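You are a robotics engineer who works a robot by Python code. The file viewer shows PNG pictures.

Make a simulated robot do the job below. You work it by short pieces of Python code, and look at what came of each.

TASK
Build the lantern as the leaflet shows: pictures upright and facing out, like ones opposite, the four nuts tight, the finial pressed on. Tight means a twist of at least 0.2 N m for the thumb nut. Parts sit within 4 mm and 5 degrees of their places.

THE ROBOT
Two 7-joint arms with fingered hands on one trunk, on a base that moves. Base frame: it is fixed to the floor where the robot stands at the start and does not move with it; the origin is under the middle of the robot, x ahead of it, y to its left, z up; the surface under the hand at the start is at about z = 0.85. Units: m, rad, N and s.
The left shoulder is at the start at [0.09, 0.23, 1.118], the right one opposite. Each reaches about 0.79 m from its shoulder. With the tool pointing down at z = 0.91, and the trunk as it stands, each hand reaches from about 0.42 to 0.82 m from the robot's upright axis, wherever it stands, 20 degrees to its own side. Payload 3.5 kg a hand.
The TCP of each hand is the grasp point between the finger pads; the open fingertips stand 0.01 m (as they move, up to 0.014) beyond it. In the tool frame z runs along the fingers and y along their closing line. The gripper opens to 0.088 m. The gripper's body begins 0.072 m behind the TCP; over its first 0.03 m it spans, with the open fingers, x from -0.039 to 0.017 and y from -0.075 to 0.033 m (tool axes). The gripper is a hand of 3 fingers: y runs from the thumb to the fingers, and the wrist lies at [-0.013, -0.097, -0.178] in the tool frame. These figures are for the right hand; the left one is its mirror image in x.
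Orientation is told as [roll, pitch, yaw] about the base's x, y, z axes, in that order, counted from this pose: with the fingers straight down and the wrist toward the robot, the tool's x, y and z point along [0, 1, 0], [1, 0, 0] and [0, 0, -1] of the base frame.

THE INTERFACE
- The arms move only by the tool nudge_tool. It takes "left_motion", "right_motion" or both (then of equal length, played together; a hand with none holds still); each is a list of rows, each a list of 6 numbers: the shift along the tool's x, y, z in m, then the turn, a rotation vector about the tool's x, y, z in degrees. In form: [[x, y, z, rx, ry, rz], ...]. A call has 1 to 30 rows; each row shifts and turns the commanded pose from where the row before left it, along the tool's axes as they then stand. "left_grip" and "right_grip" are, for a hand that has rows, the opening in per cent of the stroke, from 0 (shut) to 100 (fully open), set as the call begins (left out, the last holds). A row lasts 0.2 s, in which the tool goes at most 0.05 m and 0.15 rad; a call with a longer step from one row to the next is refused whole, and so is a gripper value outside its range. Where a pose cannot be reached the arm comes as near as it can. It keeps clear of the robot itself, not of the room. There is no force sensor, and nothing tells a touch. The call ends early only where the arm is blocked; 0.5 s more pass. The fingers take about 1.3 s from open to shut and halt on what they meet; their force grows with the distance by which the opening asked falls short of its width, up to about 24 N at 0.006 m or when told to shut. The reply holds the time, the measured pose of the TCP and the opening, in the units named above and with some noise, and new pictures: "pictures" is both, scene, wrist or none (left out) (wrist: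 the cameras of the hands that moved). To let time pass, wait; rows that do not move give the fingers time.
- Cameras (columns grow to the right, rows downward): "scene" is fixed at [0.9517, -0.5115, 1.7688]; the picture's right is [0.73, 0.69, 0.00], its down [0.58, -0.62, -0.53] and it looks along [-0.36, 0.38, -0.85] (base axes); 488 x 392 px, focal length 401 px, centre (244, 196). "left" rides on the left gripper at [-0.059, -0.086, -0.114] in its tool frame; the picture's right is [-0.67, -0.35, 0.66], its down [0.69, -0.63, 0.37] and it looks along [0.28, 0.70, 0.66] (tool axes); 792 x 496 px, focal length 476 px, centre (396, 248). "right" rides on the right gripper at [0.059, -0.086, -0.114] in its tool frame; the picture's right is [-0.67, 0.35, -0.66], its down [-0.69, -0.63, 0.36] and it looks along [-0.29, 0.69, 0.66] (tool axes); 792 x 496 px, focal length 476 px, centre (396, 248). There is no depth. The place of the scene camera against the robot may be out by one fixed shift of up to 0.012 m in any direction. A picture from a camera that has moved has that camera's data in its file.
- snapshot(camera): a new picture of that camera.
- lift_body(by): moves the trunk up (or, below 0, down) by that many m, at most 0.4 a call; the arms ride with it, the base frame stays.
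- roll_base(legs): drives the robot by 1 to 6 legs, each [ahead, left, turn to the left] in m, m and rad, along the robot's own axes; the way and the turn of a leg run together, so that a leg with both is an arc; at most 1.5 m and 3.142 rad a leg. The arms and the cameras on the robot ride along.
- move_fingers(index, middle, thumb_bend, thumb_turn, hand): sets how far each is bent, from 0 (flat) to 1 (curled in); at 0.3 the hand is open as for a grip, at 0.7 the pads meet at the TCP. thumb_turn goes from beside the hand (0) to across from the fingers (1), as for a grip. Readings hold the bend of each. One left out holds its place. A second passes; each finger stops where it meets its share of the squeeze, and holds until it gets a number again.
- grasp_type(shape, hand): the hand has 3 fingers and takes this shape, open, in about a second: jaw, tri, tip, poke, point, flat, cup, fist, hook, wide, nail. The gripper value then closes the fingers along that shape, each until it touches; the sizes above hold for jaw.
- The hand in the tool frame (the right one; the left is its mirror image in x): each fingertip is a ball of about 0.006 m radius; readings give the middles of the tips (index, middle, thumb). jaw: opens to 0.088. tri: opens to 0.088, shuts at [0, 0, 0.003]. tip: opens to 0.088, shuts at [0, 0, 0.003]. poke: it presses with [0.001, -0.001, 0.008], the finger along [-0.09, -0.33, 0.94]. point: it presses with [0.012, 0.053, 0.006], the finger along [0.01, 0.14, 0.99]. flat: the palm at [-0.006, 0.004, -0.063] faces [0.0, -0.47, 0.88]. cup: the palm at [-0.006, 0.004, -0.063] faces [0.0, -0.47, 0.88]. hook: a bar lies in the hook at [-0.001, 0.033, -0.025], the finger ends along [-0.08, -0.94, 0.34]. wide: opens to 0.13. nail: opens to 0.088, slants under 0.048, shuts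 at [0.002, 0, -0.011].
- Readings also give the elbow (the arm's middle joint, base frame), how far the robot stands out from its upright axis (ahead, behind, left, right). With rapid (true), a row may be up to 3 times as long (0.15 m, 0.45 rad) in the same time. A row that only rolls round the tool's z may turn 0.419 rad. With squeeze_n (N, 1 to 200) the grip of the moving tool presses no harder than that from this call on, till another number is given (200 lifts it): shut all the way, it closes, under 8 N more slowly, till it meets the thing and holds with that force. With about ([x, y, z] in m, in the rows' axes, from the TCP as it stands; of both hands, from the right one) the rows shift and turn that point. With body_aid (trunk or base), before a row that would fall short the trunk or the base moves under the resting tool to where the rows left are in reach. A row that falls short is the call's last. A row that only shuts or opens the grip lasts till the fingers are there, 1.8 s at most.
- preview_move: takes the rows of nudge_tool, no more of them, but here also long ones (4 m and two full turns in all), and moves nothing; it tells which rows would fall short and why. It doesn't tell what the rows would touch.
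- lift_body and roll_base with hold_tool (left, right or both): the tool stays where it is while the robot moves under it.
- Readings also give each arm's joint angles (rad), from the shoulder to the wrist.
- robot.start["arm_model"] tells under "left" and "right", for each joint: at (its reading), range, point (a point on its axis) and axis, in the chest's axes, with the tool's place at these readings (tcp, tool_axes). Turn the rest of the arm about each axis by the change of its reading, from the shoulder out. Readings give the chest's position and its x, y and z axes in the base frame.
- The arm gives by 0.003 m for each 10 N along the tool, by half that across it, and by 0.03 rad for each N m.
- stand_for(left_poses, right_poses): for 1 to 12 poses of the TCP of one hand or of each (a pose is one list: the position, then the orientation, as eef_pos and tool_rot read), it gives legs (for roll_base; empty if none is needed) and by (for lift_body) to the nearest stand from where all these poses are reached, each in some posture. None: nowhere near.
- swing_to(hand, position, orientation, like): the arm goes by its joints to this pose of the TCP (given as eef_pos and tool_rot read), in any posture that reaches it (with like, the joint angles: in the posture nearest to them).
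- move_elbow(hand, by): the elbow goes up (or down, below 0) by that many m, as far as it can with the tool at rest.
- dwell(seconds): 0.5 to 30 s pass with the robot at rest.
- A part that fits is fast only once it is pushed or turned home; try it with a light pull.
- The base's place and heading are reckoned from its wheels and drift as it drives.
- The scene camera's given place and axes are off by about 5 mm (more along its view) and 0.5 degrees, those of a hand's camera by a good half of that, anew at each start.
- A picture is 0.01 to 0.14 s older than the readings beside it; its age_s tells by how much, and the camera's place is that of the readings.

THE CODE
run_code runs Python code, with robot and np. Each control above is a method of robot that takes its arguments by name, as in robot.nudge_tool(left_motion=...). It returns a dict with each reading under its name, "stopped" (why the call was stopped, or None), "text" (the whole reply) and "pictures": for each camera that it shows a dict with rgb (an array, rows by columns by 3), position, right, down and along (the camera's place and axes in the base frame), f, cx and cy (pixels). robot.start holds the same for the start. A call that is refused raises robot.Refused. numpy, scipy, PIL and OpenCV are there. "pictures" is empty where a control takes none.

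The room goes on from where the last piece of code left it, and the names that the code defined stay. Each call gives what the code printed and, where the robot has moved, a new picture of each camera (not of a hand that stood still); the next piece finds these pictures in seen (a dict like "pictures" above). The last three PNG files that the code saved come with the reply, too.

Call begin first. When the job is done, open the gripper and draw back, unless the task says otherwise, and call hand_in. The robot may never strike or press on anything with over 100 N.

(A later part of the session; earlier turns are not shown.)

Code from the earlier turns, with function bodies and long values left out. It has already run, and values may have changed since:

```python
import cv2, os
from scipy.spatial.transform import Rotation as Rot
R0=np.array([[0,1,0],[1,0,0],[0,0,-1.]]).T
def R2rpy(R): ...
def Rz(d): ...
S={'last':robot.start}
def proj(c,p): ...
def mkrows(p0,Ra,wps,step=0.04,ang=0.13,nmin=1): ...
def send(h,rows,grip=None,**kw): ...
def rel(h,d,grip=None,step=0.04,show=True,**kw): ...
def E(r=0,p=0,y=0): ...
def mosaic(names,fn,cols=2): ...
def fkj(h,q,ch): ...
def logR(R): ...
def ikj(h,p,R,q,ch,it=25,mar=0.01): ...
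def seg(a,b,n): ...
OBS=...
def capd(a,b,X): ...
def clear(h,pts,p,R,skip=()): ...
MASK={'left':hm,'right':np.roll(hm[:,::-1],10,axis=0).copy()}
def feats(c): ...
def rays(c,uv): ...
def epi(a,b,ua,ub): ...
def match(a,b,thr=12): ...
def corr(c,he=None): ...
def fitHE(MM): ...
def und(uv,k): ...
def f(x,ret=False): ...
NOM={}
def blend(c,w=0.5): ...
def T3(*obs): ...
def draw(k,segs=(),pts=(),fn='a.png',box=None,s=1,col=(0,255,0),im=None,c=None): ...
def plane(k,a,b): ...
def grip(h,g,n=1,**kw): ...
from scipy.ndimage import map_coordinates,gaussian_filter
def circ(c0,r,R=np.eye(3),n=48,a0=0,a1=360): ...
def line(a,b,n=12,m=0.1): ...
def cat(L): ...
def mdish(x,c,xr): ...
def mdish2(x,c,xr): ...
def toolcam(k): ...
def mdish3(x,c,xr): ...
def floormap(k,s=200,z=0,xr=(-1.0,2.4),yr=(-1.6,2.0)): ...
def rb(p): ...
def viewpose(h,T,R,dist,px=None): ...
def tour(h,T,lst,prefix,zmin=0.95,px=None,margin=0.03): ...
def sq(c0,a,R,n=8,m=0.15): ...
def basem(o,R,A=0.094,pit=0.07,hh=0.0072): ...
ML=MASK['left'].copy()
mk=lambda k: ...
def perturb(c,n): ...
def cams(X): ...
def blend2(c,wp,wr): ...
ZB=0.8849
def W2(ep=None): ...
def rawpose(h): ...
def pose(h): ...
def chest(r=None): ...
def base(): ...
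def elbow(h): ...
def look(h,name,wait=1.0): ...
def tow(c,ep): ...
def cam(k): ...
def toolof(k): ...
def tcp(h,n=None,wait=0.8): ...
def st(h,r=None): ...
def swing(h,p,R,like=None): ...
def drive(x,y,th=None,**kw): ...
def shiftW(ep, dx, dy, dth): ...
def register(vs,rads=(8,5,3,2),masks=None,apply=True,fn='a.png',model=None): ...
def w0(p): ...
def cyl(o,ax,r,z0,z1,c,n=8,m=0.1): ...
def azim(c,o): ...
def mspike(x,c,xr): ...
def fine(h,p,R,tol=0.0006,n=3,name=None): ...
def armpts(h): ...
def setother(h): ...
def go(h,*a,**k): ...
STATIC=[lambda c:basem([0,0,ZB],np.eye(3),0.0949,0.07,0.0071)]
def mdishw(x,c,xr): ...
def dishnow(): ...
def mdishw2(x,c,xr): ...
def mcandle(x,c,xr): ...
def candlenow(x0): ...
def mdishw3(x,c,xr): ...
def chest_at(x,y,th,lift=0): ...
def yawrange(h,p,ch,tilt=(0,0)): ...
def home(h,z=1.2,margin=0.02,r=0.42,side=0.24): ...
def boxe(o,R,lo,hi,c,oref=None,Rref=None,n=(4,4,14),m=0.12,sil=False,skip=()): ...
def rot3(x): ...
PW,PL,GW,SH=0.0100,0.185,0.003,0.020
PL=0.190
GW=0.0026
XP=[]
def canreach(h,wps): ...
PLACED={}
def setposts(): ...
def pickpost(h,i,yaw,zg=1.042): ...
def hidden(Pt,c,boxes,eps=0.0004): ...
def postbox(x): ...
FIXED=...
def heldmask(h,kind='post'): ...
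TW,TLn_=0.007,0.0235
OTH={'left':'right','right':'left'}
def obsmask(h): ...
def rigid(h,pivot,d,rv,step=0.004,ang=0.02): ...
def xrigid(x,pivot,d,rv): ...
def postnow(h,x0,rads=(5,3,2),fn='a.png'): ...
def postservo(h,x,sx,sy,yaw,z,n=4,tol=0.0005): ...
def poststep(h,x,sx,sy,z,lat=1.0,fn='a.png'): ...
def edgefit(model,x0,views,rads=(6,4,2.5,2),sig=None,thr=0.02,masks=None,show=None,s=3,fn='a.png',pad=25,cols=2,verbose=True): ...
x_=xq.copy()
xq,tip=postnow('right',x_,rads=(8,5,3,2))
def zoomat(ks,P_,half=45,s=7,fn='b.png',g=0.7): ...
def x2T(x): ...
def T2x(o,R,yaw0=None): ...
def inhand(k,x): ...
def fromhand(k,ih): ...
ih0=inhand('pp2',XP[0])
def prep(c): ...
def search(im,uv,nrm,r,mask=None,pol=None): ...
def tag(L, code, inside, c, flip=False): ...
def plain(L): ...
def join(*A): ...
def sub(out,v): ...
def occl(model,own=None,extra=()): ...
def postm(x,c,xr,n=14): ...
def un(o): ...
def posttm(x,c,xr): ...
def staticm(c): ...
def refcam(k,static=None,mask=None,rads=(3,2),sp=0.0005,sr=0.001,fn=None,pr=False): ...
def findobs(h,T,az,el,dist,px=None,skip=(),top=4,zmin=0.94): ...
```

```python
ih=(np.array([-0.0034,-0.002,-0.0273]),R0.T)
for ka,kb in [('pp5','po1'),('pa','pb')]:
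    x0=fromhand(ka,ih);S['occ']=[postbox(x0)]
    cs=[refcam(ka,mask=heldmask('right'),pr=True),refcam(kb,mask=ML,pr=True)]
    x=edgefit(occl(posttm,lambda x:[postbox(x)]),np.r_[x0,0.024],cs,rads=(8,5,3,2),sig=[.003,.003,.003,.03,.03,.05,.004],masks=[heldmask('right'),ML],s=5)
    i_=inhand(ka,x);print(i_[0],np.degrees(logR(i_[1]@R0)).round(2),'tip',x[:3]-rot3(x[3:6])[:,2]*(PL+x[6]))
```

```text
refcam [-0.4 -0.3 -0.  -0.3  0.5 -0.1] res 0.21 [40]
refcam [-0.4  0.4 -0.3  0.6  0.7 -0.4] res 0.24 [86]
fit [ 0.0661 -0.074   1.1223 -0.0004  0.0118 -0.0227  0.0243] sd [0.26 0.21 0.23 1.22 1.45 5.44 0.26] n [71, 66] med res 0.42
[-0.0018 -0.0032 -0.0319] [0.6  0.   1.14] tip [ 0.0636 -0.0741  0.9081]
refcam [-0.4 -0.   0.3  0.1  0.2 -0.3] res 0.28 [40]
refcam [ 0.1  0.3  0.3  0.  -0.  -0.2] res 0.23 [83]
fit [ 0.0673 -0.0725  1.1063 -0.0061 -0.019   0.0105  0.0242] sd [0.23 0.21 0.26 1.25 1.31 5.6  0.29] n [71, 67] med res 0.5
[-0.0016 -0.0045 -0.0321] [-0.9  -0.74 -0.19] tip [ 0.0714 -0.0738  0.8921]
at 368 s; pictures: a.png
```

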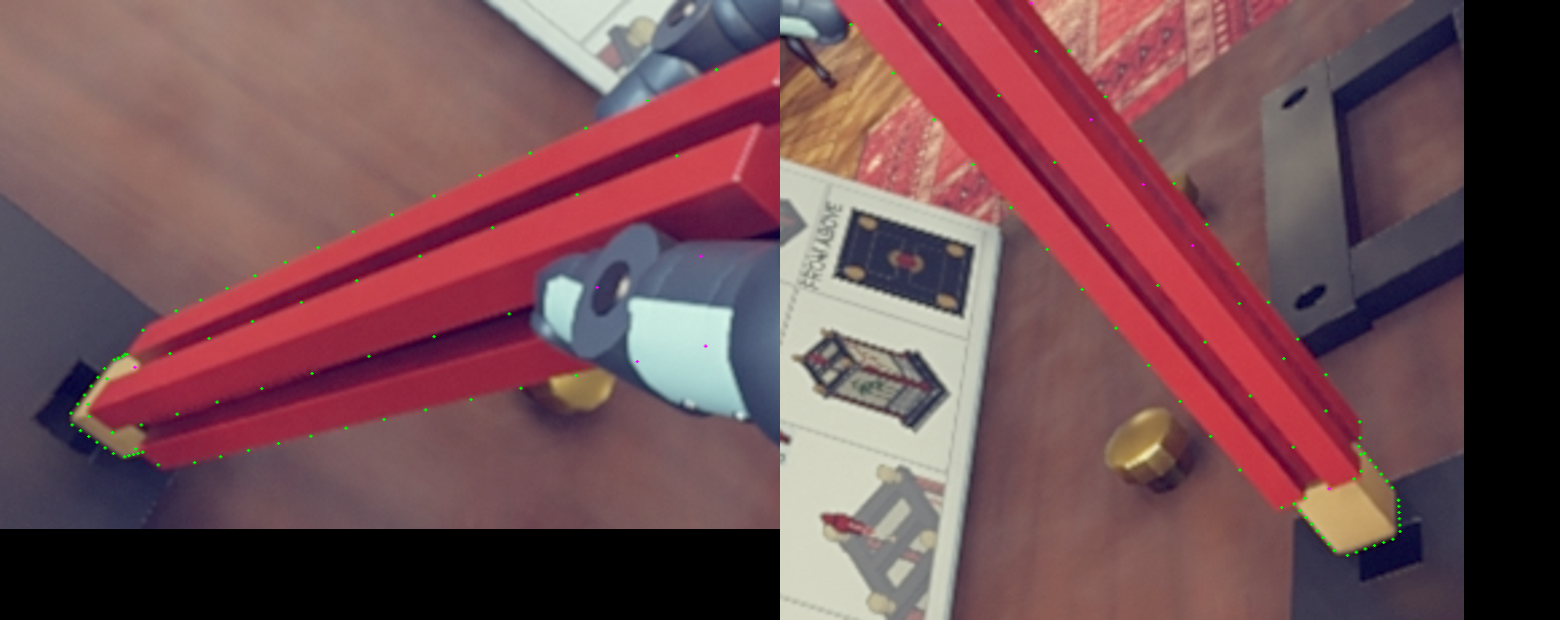

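```python
PL=0.185;TLn_=0.0243
IH={}
def postnow(h,rads=(6,4,3,2),fn='a.png',sig=None):
    look(h,'pa',1.0);look(OTH[h],'pb',0);x0=fromhand('pa',IH[h]);S['occ']=[postbox(x0)]
    cs=[refcam('pa',mask=heldmask(h)),refcam('pb',mask=obsmask(OTH[h]))]
    x=edgefit(occl(posttm,lambda x:[postbox(x)],[postbox(v) for v in PLACED.values()]),x0,cs,rads=rads,sig=sig or [.0005,.0005,.0005,.01,.01,.01],masks=[heldmask(h),obsmask(OTH[h])],s=4,fn=fn,verbose=False)
    tip=x[:3]-rot3(x[3:6])[:,2]*(PL+TLn_);i_=inhand('pa',x)
    print('  tip',tip,'tilt/yaw',np.degrees(x[3:6]).round(1),'res',S['res'].round(2),S['n'],'tcp',toolof('pa')[0],'inhand',(i_[0]*1000).round(1));return x,tip
def updown(h,pivot,d,rv,up=0.008,step=0.003):
    p,R=pose(h);Q=Rot.from_rotvec(rv).as_matrix();p1=pivot+Q@(p-pivot)+d
    top=p1.copy();top[2]=max(p1[2]+up,p[2])
    return send(h,mkrows(p,R,[(top,Q@R)],0.006,0.02)+[[0]*6]+mkrows(top,Q@R,[(p1,Q@R)],step,0.02))
IH['right']=(np.array([-0.0028,-0.0025,-0.0272]),R0.T)
xq,tip=postnow('right',sig=[.002,.002,.001,.02,.02,.03]);IH['right']=inhand('pa',xq)
for i in range(3):
    d=np.array([0.07,-0.07,0.889])-tip;rv=logR(rot3(xq[3:6]).T)
    if np.linalg.norm(rv)<0.012: rv*=0
    if i and np.linalg.norm(d[:2])<0.0006: break
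    updown('right',tip,d,rv);xq,tip=postnow('right')
```

```text
tip [ 0.0713 -0.0738  0.8921] tilt/yaw [-0.3 -1.   0.6] res 0.45 [71, 67] tcp [ 0.072  -0.0707  1.0742] inhand [ -1.9  -4.1 -27.3]
  tip [ 0.0706 -0.0698  0.8897] tilt/yaw [-0.1 -0.2  0.8] res 0.52 [71, 68] tcp [ 0.0739 -0.0668  1.0726] inhand [ -2.4  -4.2 -26.4]
  tip [ 0.0695 -0.0717  0.889 ] tilt/yaw [ 0.  -0.1 -0. ] res 0.49 [70, 69] tcp [ 0.0726 -0.0689  1.0715] inhand [ -2.5  -3.8 -26.8]
  tip [ 0.0677 -0.0721  0.8885] tilt/yaw [-0.9  0.9 -0. ] res 0.45 [65, 71] tcp [ 0.0747 -0.0669  1.0707] inhand [ -1.5  -3.9 -27.1]
at 377 s; pictures: scene, right, a.png
```

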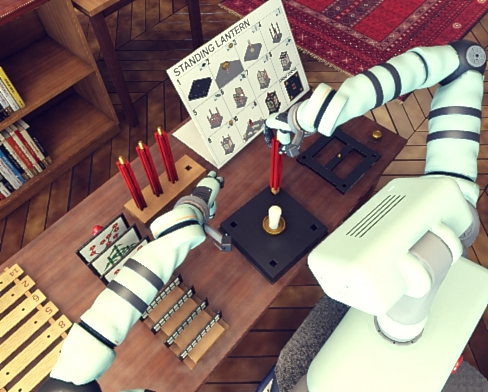

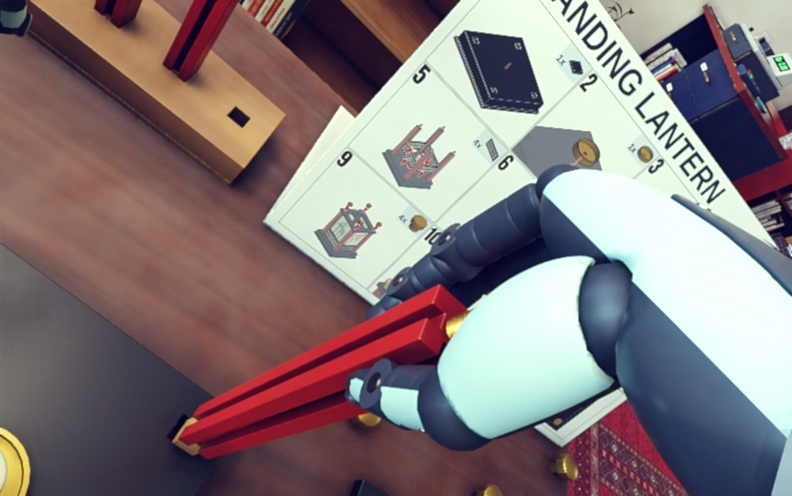

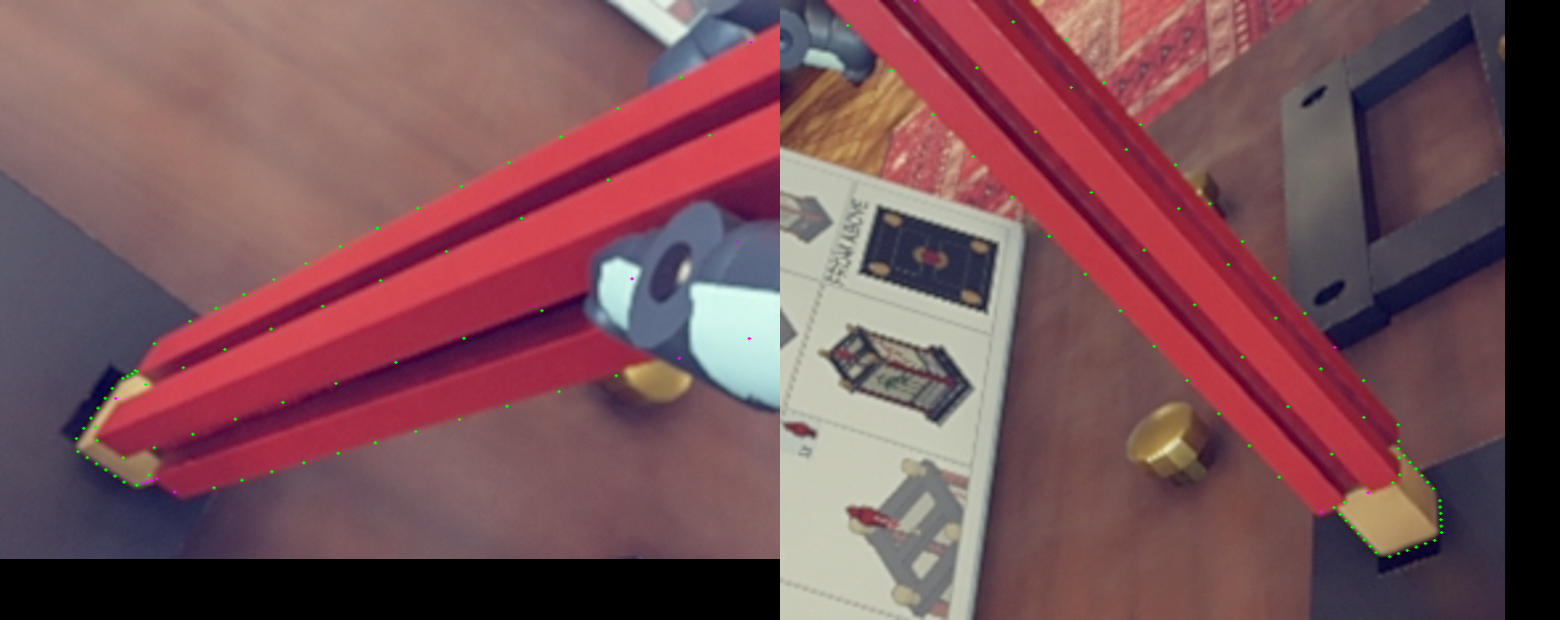

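```python
del OBS['held']
rel('right',[0,0,0.02],step=0.005)
go('right',[0.09,-0.05,1.19],E(0,0,0),step=0.02)
go('left',[0.06,0.13,1.04],E(0,-42,-55))
xq,tip=postnow('right',sig=[.002,.002,.001,.02,.02,.03])
print(cam('pb')['position']);zoomat(['pb'],tip+[0,0,0.01],half=60,s=8)
```

```text
right t 377.9 p [ 0.0749 -0.0671  1.0895] rpy [ 0.9  0.5 -0.9] w 0.0111 q [ 2.28  1.51 -1.56  2.26  2.04 -1.69  1.9 ] stop None
   moved mm [ 0.7  0.1 18.2]
right t 380.1 p [ 0.0896 -0.0471  1.1913] rpy [-0.2  0.2 -0.1] w 0.0109 q [ 2.45  1.37 -1.51  1.94  2.3  -1.89  1.8 ] stop None
   err mm [-0.4  2.9  1.3] deg [-0.2  0.2 -0.1] clear (np.float64(0.186), 'cam', 'other')
left t 381.2 p [0.0606 0.1284 1.0393] rpy [  0.3 -42.1 -55.3] w 0.0525 q [ 1.31  1.09 -0.94  2.27  0.86 -0.55  0.96] stop None
   err mm [ 0.6 -1.6 -0.7] deg [ 0.1 -0.3 -0.1] clear (np.float64(0.086), 'palm', 'panels')
  tip [ 0.0872 -0.0539  1.009 ] tilt/yaw [-1.4 -0.1  1. ] res 0.53 [68, 66] tcp [ 0.0898 -0.0472  1.1919] inhand [ -1.9  -3.1 -26.3]
[-0.0711  0.2136  1.0643]
at 382 s; pictures: scene, right, left, a.png, b.png
```

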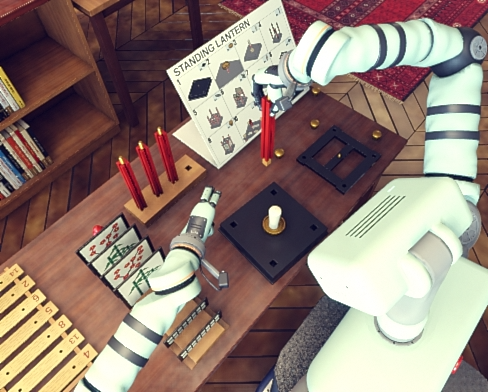

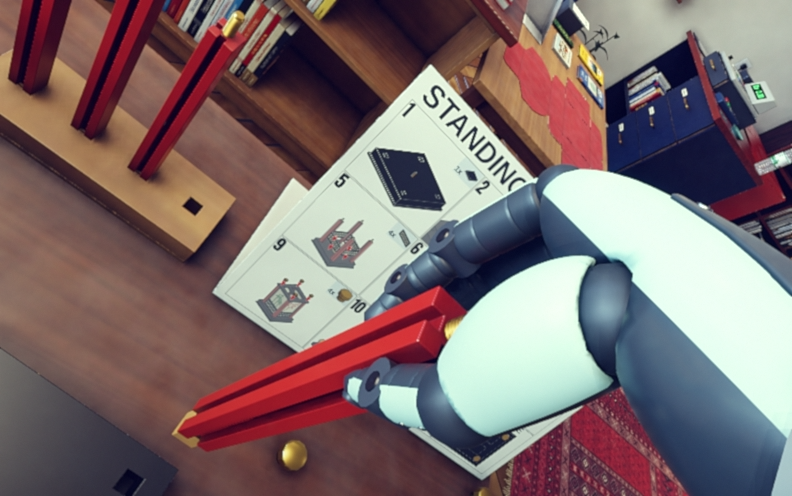

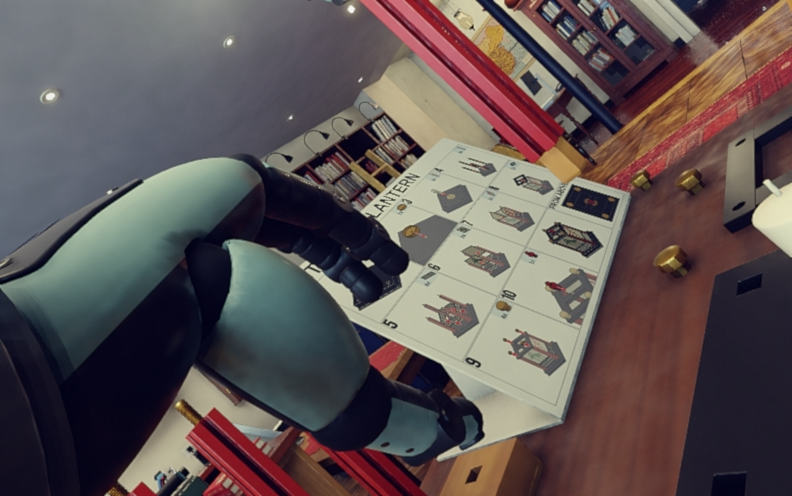

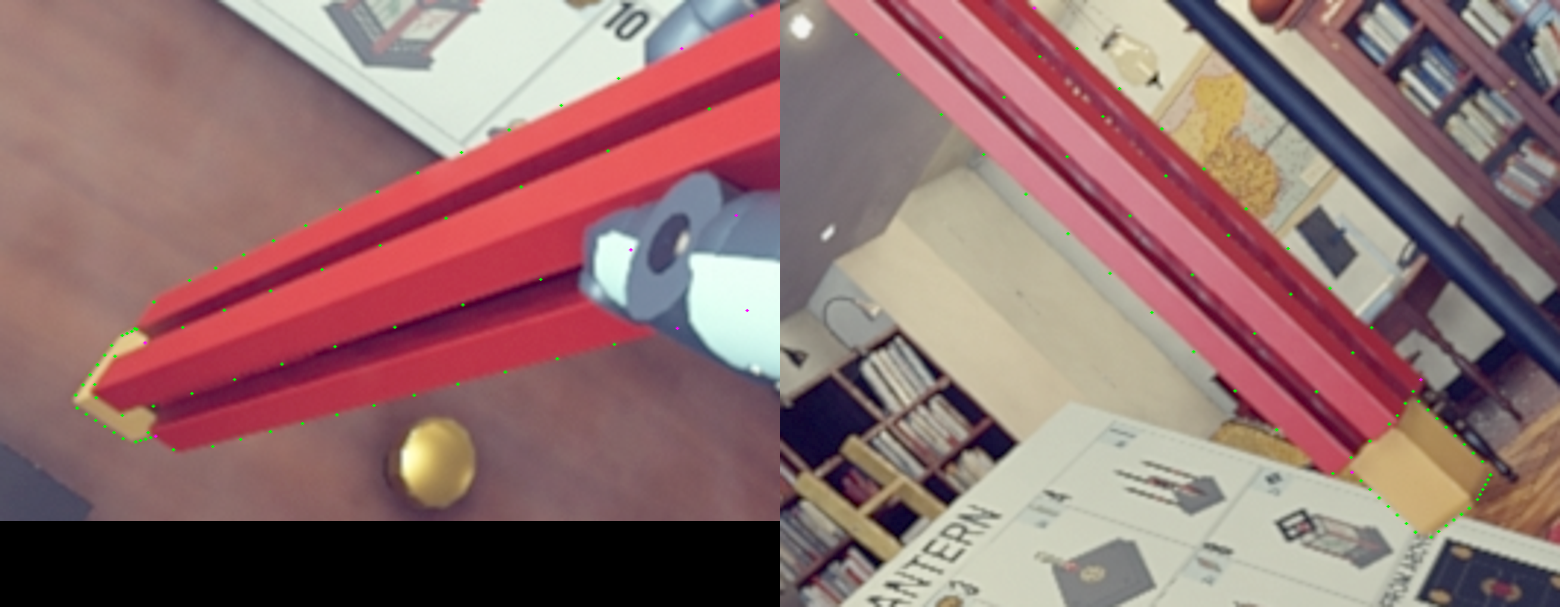

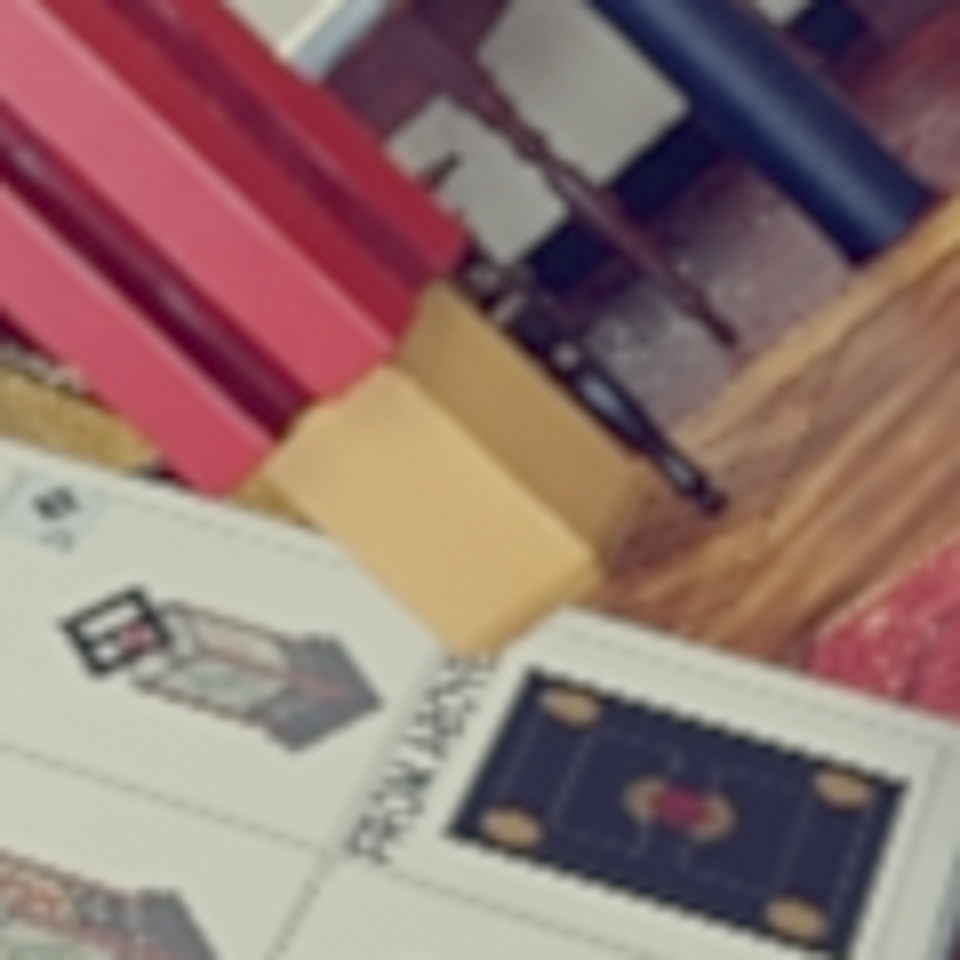

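```python
def ihfit(h,k,sig=None,fn=None):
    x0=T2x(IH[h][0],IH[h][1]@np.eye(3)) if 0 else None
    x0=fromhand(k,IH[h])
    x=edgefit(occl(posttm,lambda x:[postbox(x)]),x0,[k],rads=(8,5,3,2),sig=sig or [.001,.001,.0003,.02,.02,.02],masks=[heldmask(h)],fn=fn,verbose=False)
    o,R=inhand(k,x);return o-R[:,2]*(PL+TLn_),o,R
for i in range(10):
    if i>=4: rel('right',[0,0,0.008*(-1)**i],step=0.003,show=False)
    look('right','t%d'%i,0.7);t,o,R=ihfit('right','t%d'%i);p,Rt=toolof('t%d'%i)
    print(i,(t*1000).round(1),np.degrees(logR(R@R0)).round(1),S['last']['right_grip_width'],'tcp',p,np.degrees(R2rpy(Rt)).round(2),'tip',p+Rt@t)
```

```text
0 [ -5.3  -3.  181.6] [ 0.3 -0.6 -0. ] 0.0109 tcp [ 0.0898 -0.0472  1.1919] [-0.2   0.22 -0.06] tip [ 0.0861 -0.0531  1.0103]
1 [ -5.3  -3.  181.6] [ 0.3 -0.6 -0. ] 0.0109 tcp [ 0.0898 -0.0472  1.1919] [-0.2   0.22 -0.06] tip [ 0.0861 -0.0531  1.0103]
2 [ -5.3  -3.1 181.6] [ 0.3 -0.6 -0. ] 0.0109 tcp [ 0.0898 -0.0472  1.1919] [-0.2   0.22 -0.06] tip [ 0.0861 -0.0531  1.0103]
3 [ -5.3  -3.1 181.6] [ 0.3 -0.6 -0.1] 0.0109 tcp [ 0.0898 -0.0472  1.1919] [-0.2   0.22 -0.06] tip [ 0.0861 -0.0531  1.0103]
4 [ -4.3  -5.  182.1] [ 0.6 -0.6  0.2] 0.0117 tcp [ 0.0899 -0.0484  1.1993] [-0.2   0.22 -0.08] tip [ 0.0842 -0.0534  1.0173]
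5 [ -4.3  -5.1 182.1] [ 0.7 -0.6  0.2] 0.0117 tcp [ 0.091  -0.0472  1.1907] [-0.17  0.24 -0.05] tip [ 0.0851 -0.0521  1.0087]
6 [ -4.3  -5.1 182.1] [ 0.7 -0.6  0.2] 0.0117 tcp [ 0.0894 -0.0483  1.1987] [-0.17  0.22 -0.05] tip [ 0.0836 -0.0532  1.0167]
7 [ -4.   -5.1 182.1] [ 0.7 -0.5  0.4] 0.0112 tcp [ 0.0892 -0.0488  1.1911] [-0.17  0.24 -0.07] tip [ 0.0833 -0.0533  1.0091]
8 [ -4.   -5.1 182.1] [ 0.7 -0.4  0.6] 0.0112 tcp [ 0.0889 -0.0481  1.1982] [-0.2   0.21 -0.05] tip [ 0.0831 -0.0527  1.0161]
9 [ -4.   -5.1 182.1] [ 0.7 -0.5  0.6] 0.0112 tcp [ 0.0912 -0.0484  1.19  ] [-0.2   0.19 -0.06] tip [ 0.0855 -0.053   1.008 ]
at 395 s; pictures: scene
```

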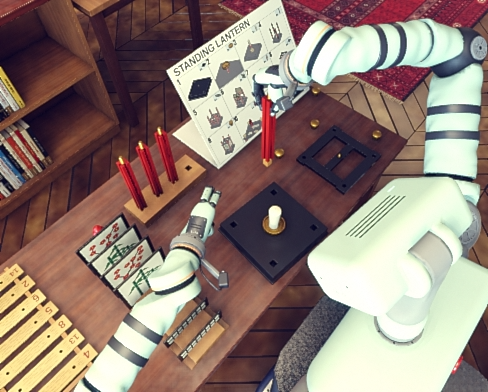

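```python
IH['right']=(o,R)
def postinsert(h,sx,sy,yaw,tries=5,zh=0.892):
    x,tip=postnow(h,sig=[.001,.001,.0005,.02,.02,.02]);IH[h]=inhand('pa',x)
    for t in range(tries):
        for i in range(4):
            d=np.array([sx,sy,zh])-tip;rv=logR(Rz(yaw)@rot3(x[3:6]).T)
            if np.linalg.norm(d[:2])<0.0008 and abs(d[2])<0.003 and np.linalg.norm(rv)<0.025: break
            if np.linalg.norm(rv)<0.012: rv*=0
            updown(h,tip,d,rv,up=0.005);x,tip=postnow(h)
        p0=toolof('pa')[0];dz=0.879-tip[2]
        rel(h,[0,0,dz],step=0.002,show=False);x,tip=postnow(h,sig=[.001,.001,.002,.02,.02,.02])
        print('tcp dz',(toolof('pa')[0][2]-p0[2]).round(4),'asked',dz.round(4))
        if tip[2]<0.8825 and np.linalg.norm(tip[:2]-[sx,sy])<0.0015: print('entered');return x,tip,True
        rel(h,[0,0,-dz],step=0.003,show=False);x,tip=postnow(h,sig=[.001,.001,.001,.02,.02,.02]);IH[h]=inhand('pa',x)
    return x,tip,False
go('left',[0.077,0.109,1.037],E(0,-20,-55))
p,R_=pose('right');tip=p+R_@(o-R[:,2]*(PL+TLn_));go('right',p+np.array([0.07,-0.07,0.90])-tip,R_,step=0.02)
xq,tip,ok=postinsert('right',0.07,-0.07,0,tries=1)
```

```text
left t 396.1 p [0.0757 0.1098 1.0378] rpy [ -0.2 -19.9 -55.2] w 0.0525 q [ 1.78  1.02 -1.24  2.06  1.51 -0.77  0.78] stop None
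   err mm [-1.3  0.8  0.8] deg [ 0.   0.2 -0.3] clear (np.float64(0.09), 'palm', 'panels')
right t 398.0 p [ 0.0753 -0.0646  1.0833] rpy [-0.2  0.2 -0.1] w 0.0112 q [ 2.25  1.5  -1.53  2.26  2.02 -1.69  1.9 ] stop None
   err mm [-0.6  0.9  1.3] deg [0. 0. 0.] clear (np.float64(0.133), 'cam', 'other')
  tip [ 0.0688 -0.0683  0.9008] tilt/yaw [-0.8  0.9  0.3] res 0.43 [68, 71] tcp [ 0.0752 -0.0637  1.0833] inhand [ -1.9  -3.3 -26.7]
  tip [ 0.069  -0.0711  0.8919] tilt/yaw [0.3 0.3 0. ] res 0.42 [68, 69] tcp [ 0.0746 -0.0695  1.0747] inhand [ -2.3  -4.4 -26.5]
  tip [ 0.0699 -0.07    0.8918] tilt/yaw [0.4 0.2 0.2] res 0.46 [68, 69] tcp [ 0.0746 -0.0688  1.0745] inhand [ -2.3  -3.6 -26.6]
  tip [ 0.0701 -0.0702  0.8786] tilt/yaw [0.2 0.3 0.4] res 0.36 [51, 55] tcp [ 0.0748 -0.0688  1.0619] inhand [ -1.9  -3.3 -26.1]
tcp dz -0.0127 asked -0.0128
entered
at 406 s; pictures: scene, right, left, a.png
```

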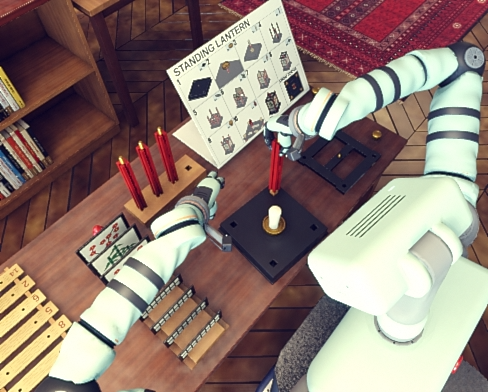

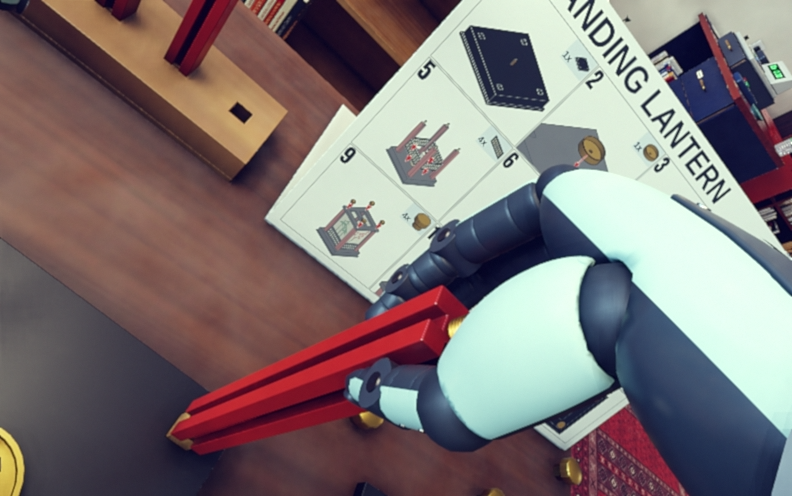

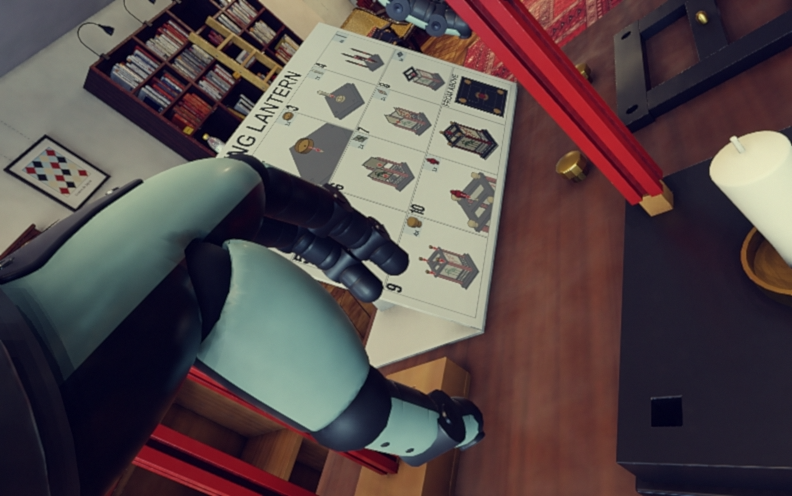

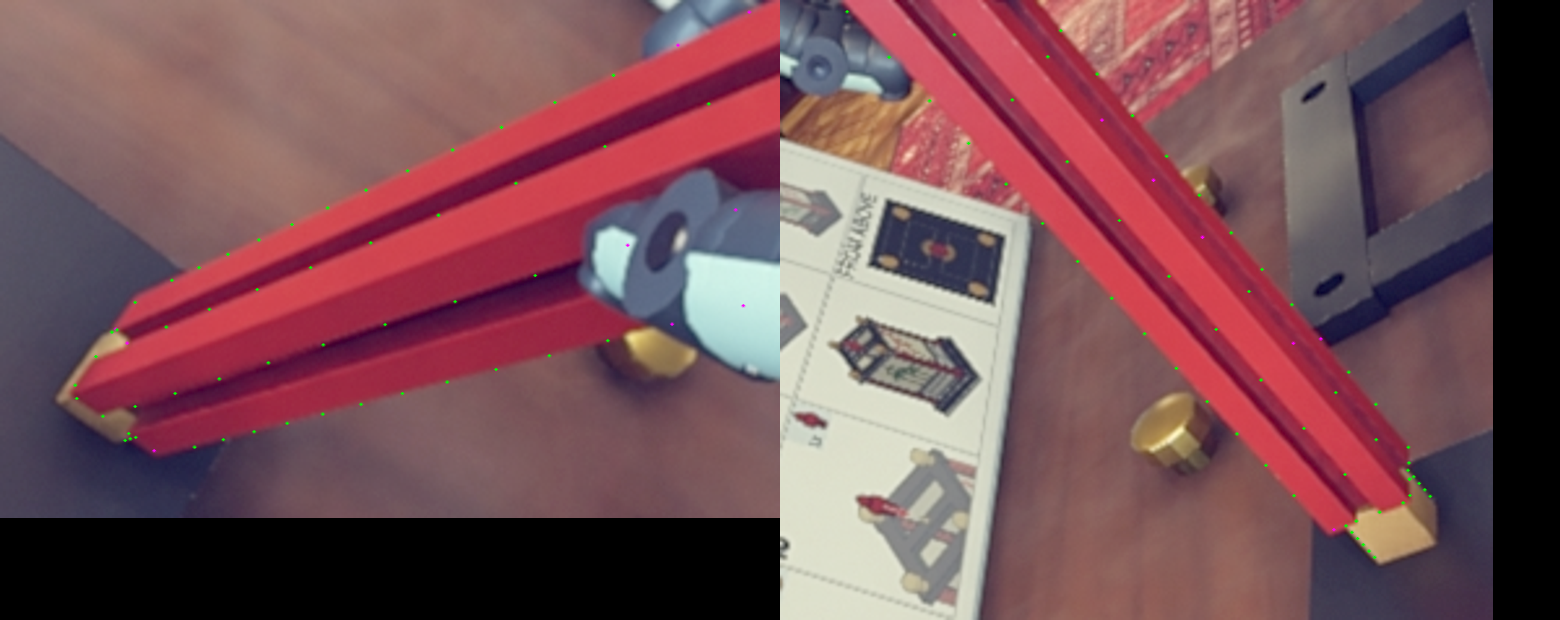

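```python
def postdown(h,x,sx,sy,dz):
    top=x[:3];p0=toolof('pa')[0]
    rel(h,[0.7*(sx-top[0]),0.7*(sy-top[1]),dz],step=0.002,show=False);x,tip=postnow(h,sig=[.001,.001,.003,.02,.02,.02])
    print('  shoulder gap mm',((x[2]-PL-ZB)*1000).round(1),'tcp dz',((toolof('pa')[0][2]-p0[2])*1000).round(1),'asked',round(dz*1000,1),'top',x[:3]);return x
xq=postdown('right',xq,0.07,-0.07,-0.010)
xq=postdown('right',xq,0.07,-0.07,-(xq[2]-PL-ZB)-0.002)
zoomat(['pa','pb'],[0.07,-0.07,0.888])
```

```text
tip [ 0.0696 -0.0698  0.8667] tilt/yaw [ 0.1  0.1 -0.8] res 0.35 [50, 50] tcp [ 0.0726 -0.0674  1.0512] inhand [ -2.5  -2.5 -24.9]
  shoulder gap mm 6.1 tcp dz -10.7 asked -10.0 top [ 0.0699 -0.0702  1.076 ]
  tip [ 0.0698 -0.0694  0.8607] tilt/yaw [-0.2  0.   1.3] res 0.46 [51, 49] tcp [ 0.0734 -0.066   1.0438] inhand [ -2.4  -3.4 -26.3]
  shoulder gap mm 0.1 tcp dz -7.4 asked -8.1 top [ 0.0698 -0.0686  1.07  ]
at 411 s; pictures: scene, right, a.png, b.png
```

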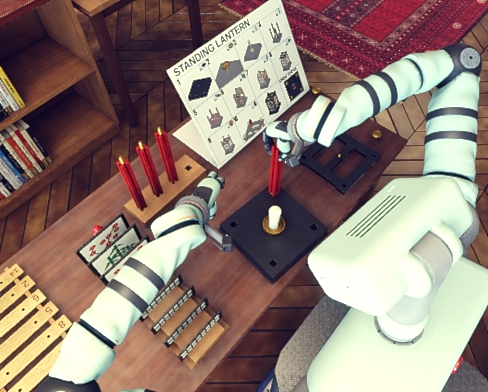

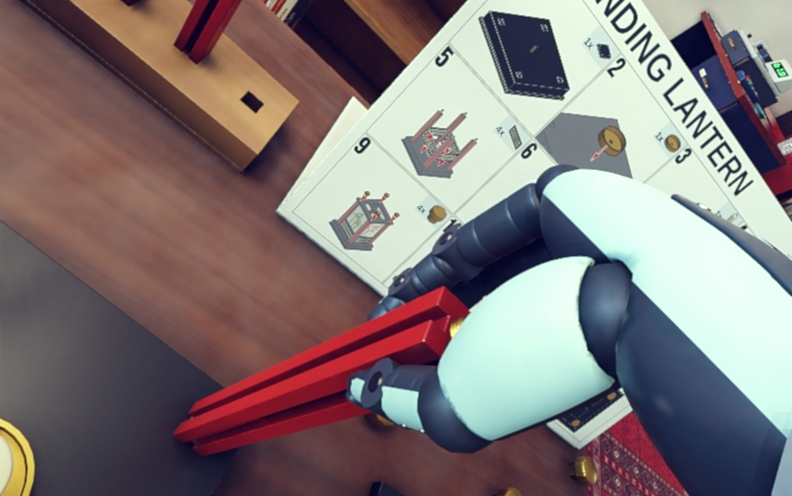

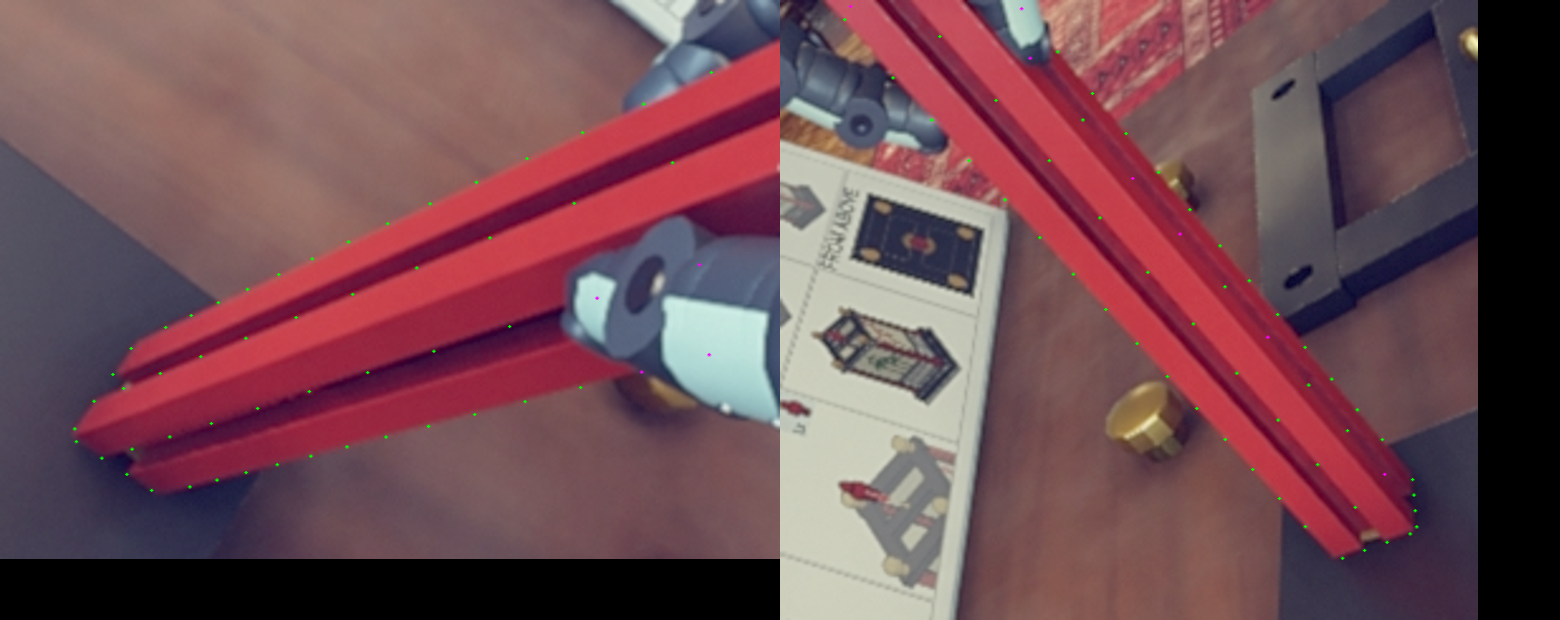

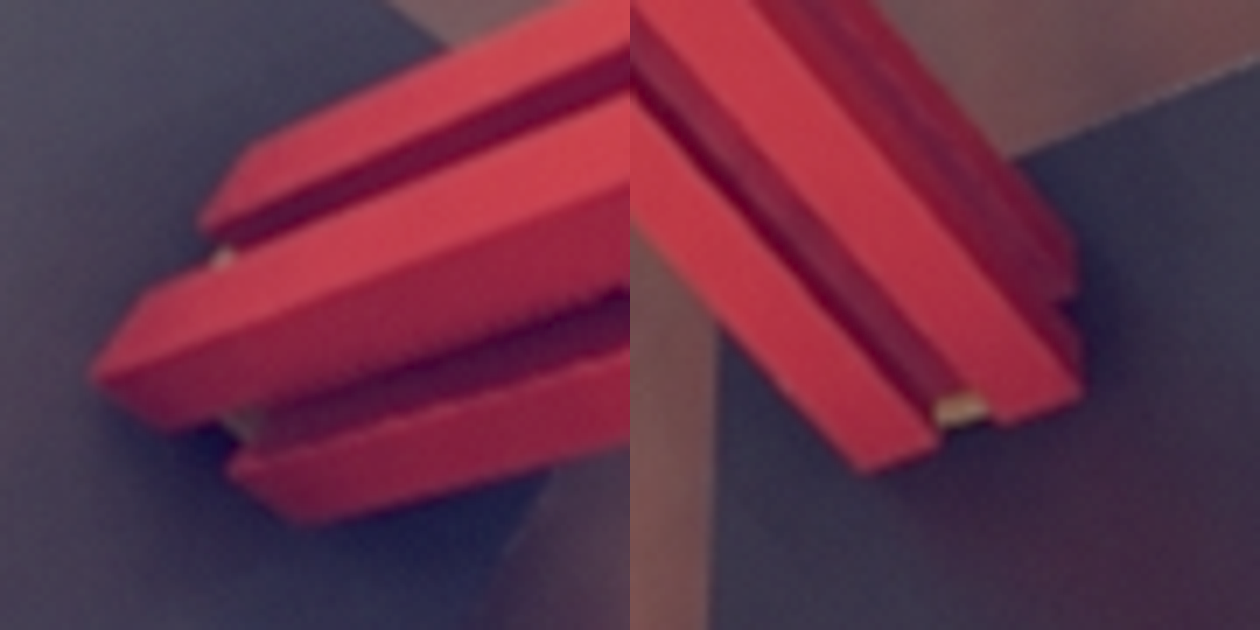

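```python
def postrelease(h,sx,sy,yaw):
    rel(h,[0,0,-0.003],step=0.0015);rel(h,[0,0,0.004],step=0.002,show=False)
    grip(h,62,n=3);rel(h,[0,0,0.075],step=0.012)
    look(h,'pa');look(OTH[h],'pb',0);x0=np.array([sx,sy,ZB+PL,0,0,np.radians(yaw)]);S['occ']=[postbox(x0)]
    cs=[refcam('pa',mask=obsmask(h)),refcam('pb',mask=obsmask(OTH[h]))]
    x=edgefit(occl(postm,lambda x:[postbox(x)],[postbox(v) for v in PLACED.values()]),x0,cs,rads=(5,3,2),sig=[.003,.003,.003,.02,.02,.02],masks=[obsmask(h),obsmask(OTH[h])],s=4)
    PLACED[(sx,sy)]=x;S['occ']=[];setposts();print('top',x[:3],'tilt/yaw',np.degrees(x[3:6]).round(2))
postrelease('right',0.07,-0.07,0)
```

```text
right t 411.7 p [ 0.0741 -0.0661  1.0448] rpy [ 0.6 -0.5 -0.5] w 0.0114 q [ 2.15  1.51 -1.55  2.35  1.86 -1.62  1.96] stop None
   moved mm [ 0.1 -0.4  1.2]
right t 414.2 p [ 0.074  -0.0681  1.044 ] rpy [ 0.6 -0.4 -0.4] w 0.055 q [ 2.15  1.52 -1.55  2.35  1.87 -1.62  1.96] stop None
right t 416.0 p [ 0.0727 -0.0679  1.1192] rpy [ 0.6 -0.4 -0.4] w 0.0546 q [ 2.3   1.51 -1.49  2.21  2.12 -1.76  1.87] stop None
   moved mm [-1.3  0.2 75.2]
fit [ 0.0701 -0.0703  1.0705  0.0055  0.0017  0.0215] sd [0.2  0.21 0.29 1.7  1.52 5.52] n [53, 51] med res 0.4
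top [ 0.0701 -0.0703  1.0705] tilt/yaw [0.31 0.09 1.23]
at 417 s; pictures: scene, right, a.png
```

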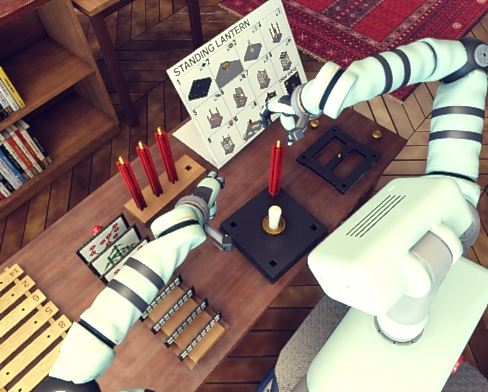

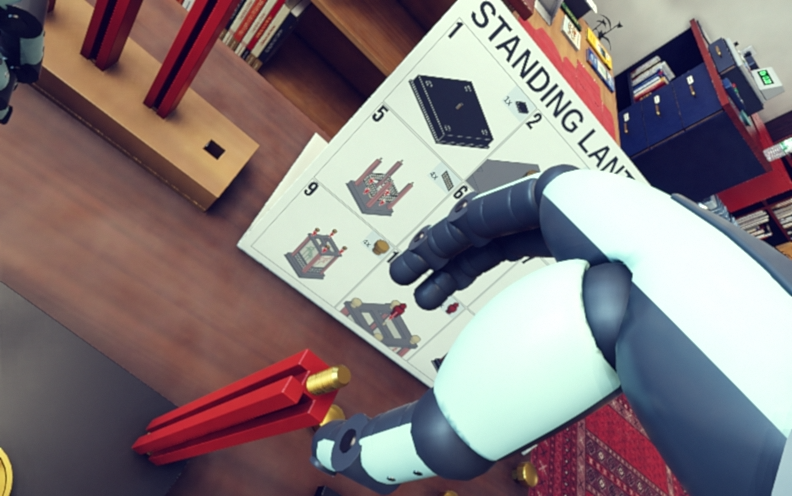

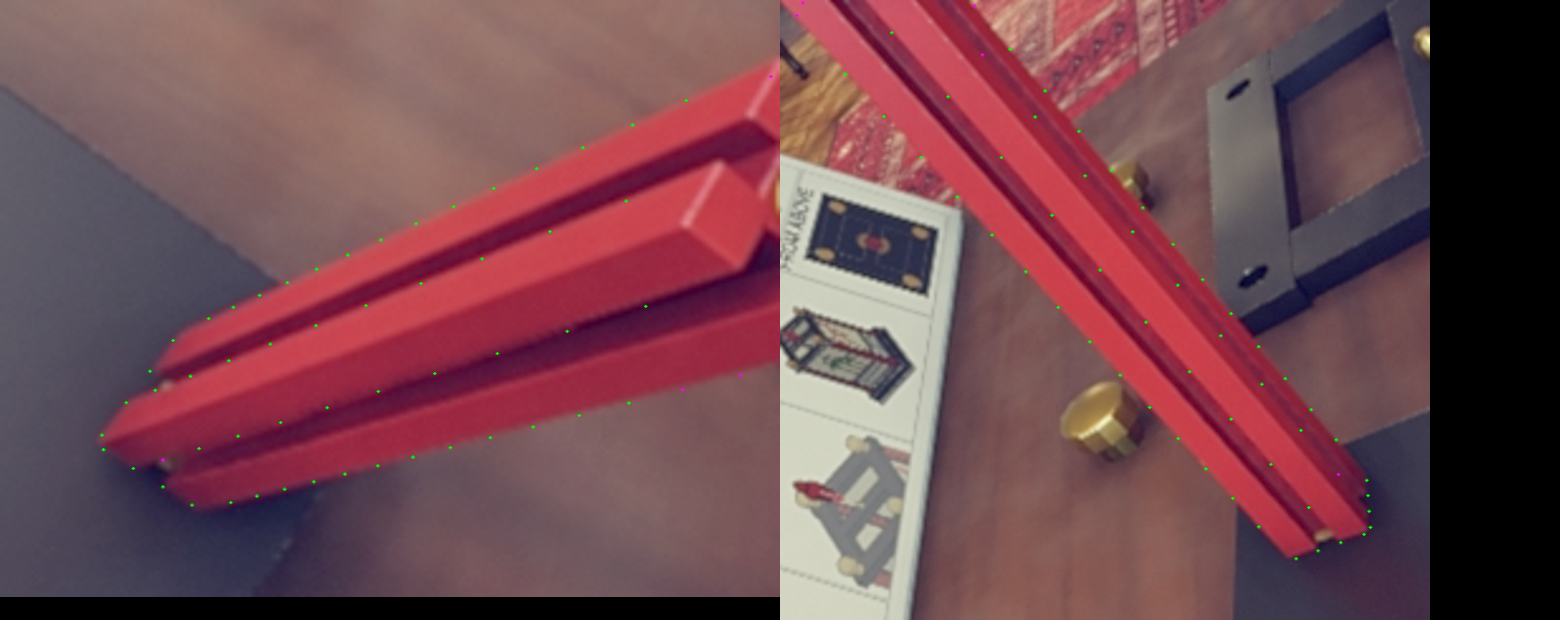

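```python
Rl=E(0,-20,-35);pl=viewpose('left',[0.07,0.07,0.92],Rl,0.34,(650,150));print(pl)
go('left',[0.0,0.22,1.08],E(0,-10,-25))
go('right',[0.15,-0.03,1.16],E(0,0,6))
pickpost('right',1,6.4)
IH['right']=inhand('pp2',np.r_[XP[1][:5],np.radians(6.4)]);print(IH['right'][0])
rel('right',[0,0,0.035],step=0.004);rel('right',[0,0,0.03],step=0.01);look('right','pp4')
t,o,R=ihfit('right','pp4',sig=[.002,.002,.0005,.02,.02,.02],fn='a.png');IH['right']=(o,R);print(t,o)
```

```text
[0.0154 0.257  1.0376]
left t 418.5 p [-0.0009  0.2195  1.0799] rpy [  0.1 -10.1 -24.7] w 0.0525 q [ 2.06  1.37 -1.28  2.42  1.74 -1.28  1.5 ] stop None
   err mm [-0.9 -0.5 -0.1] deg [-0.  -0.2  0.3] clear (np.float64(0.113), 'palm', 'panels')
right t 419.7 p [ 0.1493 -0.0297  1.1627] rpy [0.1 0.  5.9] w 0.0546 q [ 2.29  1.29 -1.48  1.8   2.13 -1.7   1.57] stop None
   err mm [-0.7  0.3  2.7] deg [ 0.1  0.  -0.1] clear (np.float64(0.089), 'palm', 'lantern')
right t 422.6 p [0.2804 0.1012 1.1147] rpy [-0.1 -0.2  6.2] w 0.0546 q [ 2.13  0.68 -1.46  1.04  1.92 -1.55  1.32] stop None
   err mm [-0.5  0.7 -0.3] deg [-0.1 -0.2 -0.2] clear (np.float64(0.079), 'palm', 'posts')
fine err mm [ 1.5 -0.4 -1.2] deg [0.08 0.   0.17] tries 1
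fine err mm [ 1.   0.4 -0.5] deg [-0.    0.1  -0.29] tries 2
right t 432.6 p [0.2822 0.1009 1.0413] rpy [0.  0.2 6.1] w 0.0111 q [ 2.04  0.71 -1.52  1.17  1.81 -1.41  1.4 ] stop None
[[0.004, 0.0086, 0.0027], [-0.0095, 0.0076, 0.0029], [0.0004, -0.0136, 0.0027]] 0.0082
[-0.0013 -0.0016 -0.0285]
right t 435.8 p [0.2822 0.1023 1.0775] rpy [0.  0.2 6.1] w 0.0081 q [ 2.09  0.7  -1.49  1.11  1.87 -1.48  1.36] stop None
   moved mm [-0.1  1.5 36.2]
right t 436.9 p [0.2808 0.0997 1.1055] rpy [0.  0.2 6.1] w 0.008 q [ 2.12  0.69 -1.47  1.04  1.92 -1.54  1.33] stop None
   moved mm [-1.4 -2.5 28. ]
[-0.0031 -0.0064  0.1815] [-0.0038 -0.003  -0.0278]
at 438 s; pictures: scene, right, left, a.png
```

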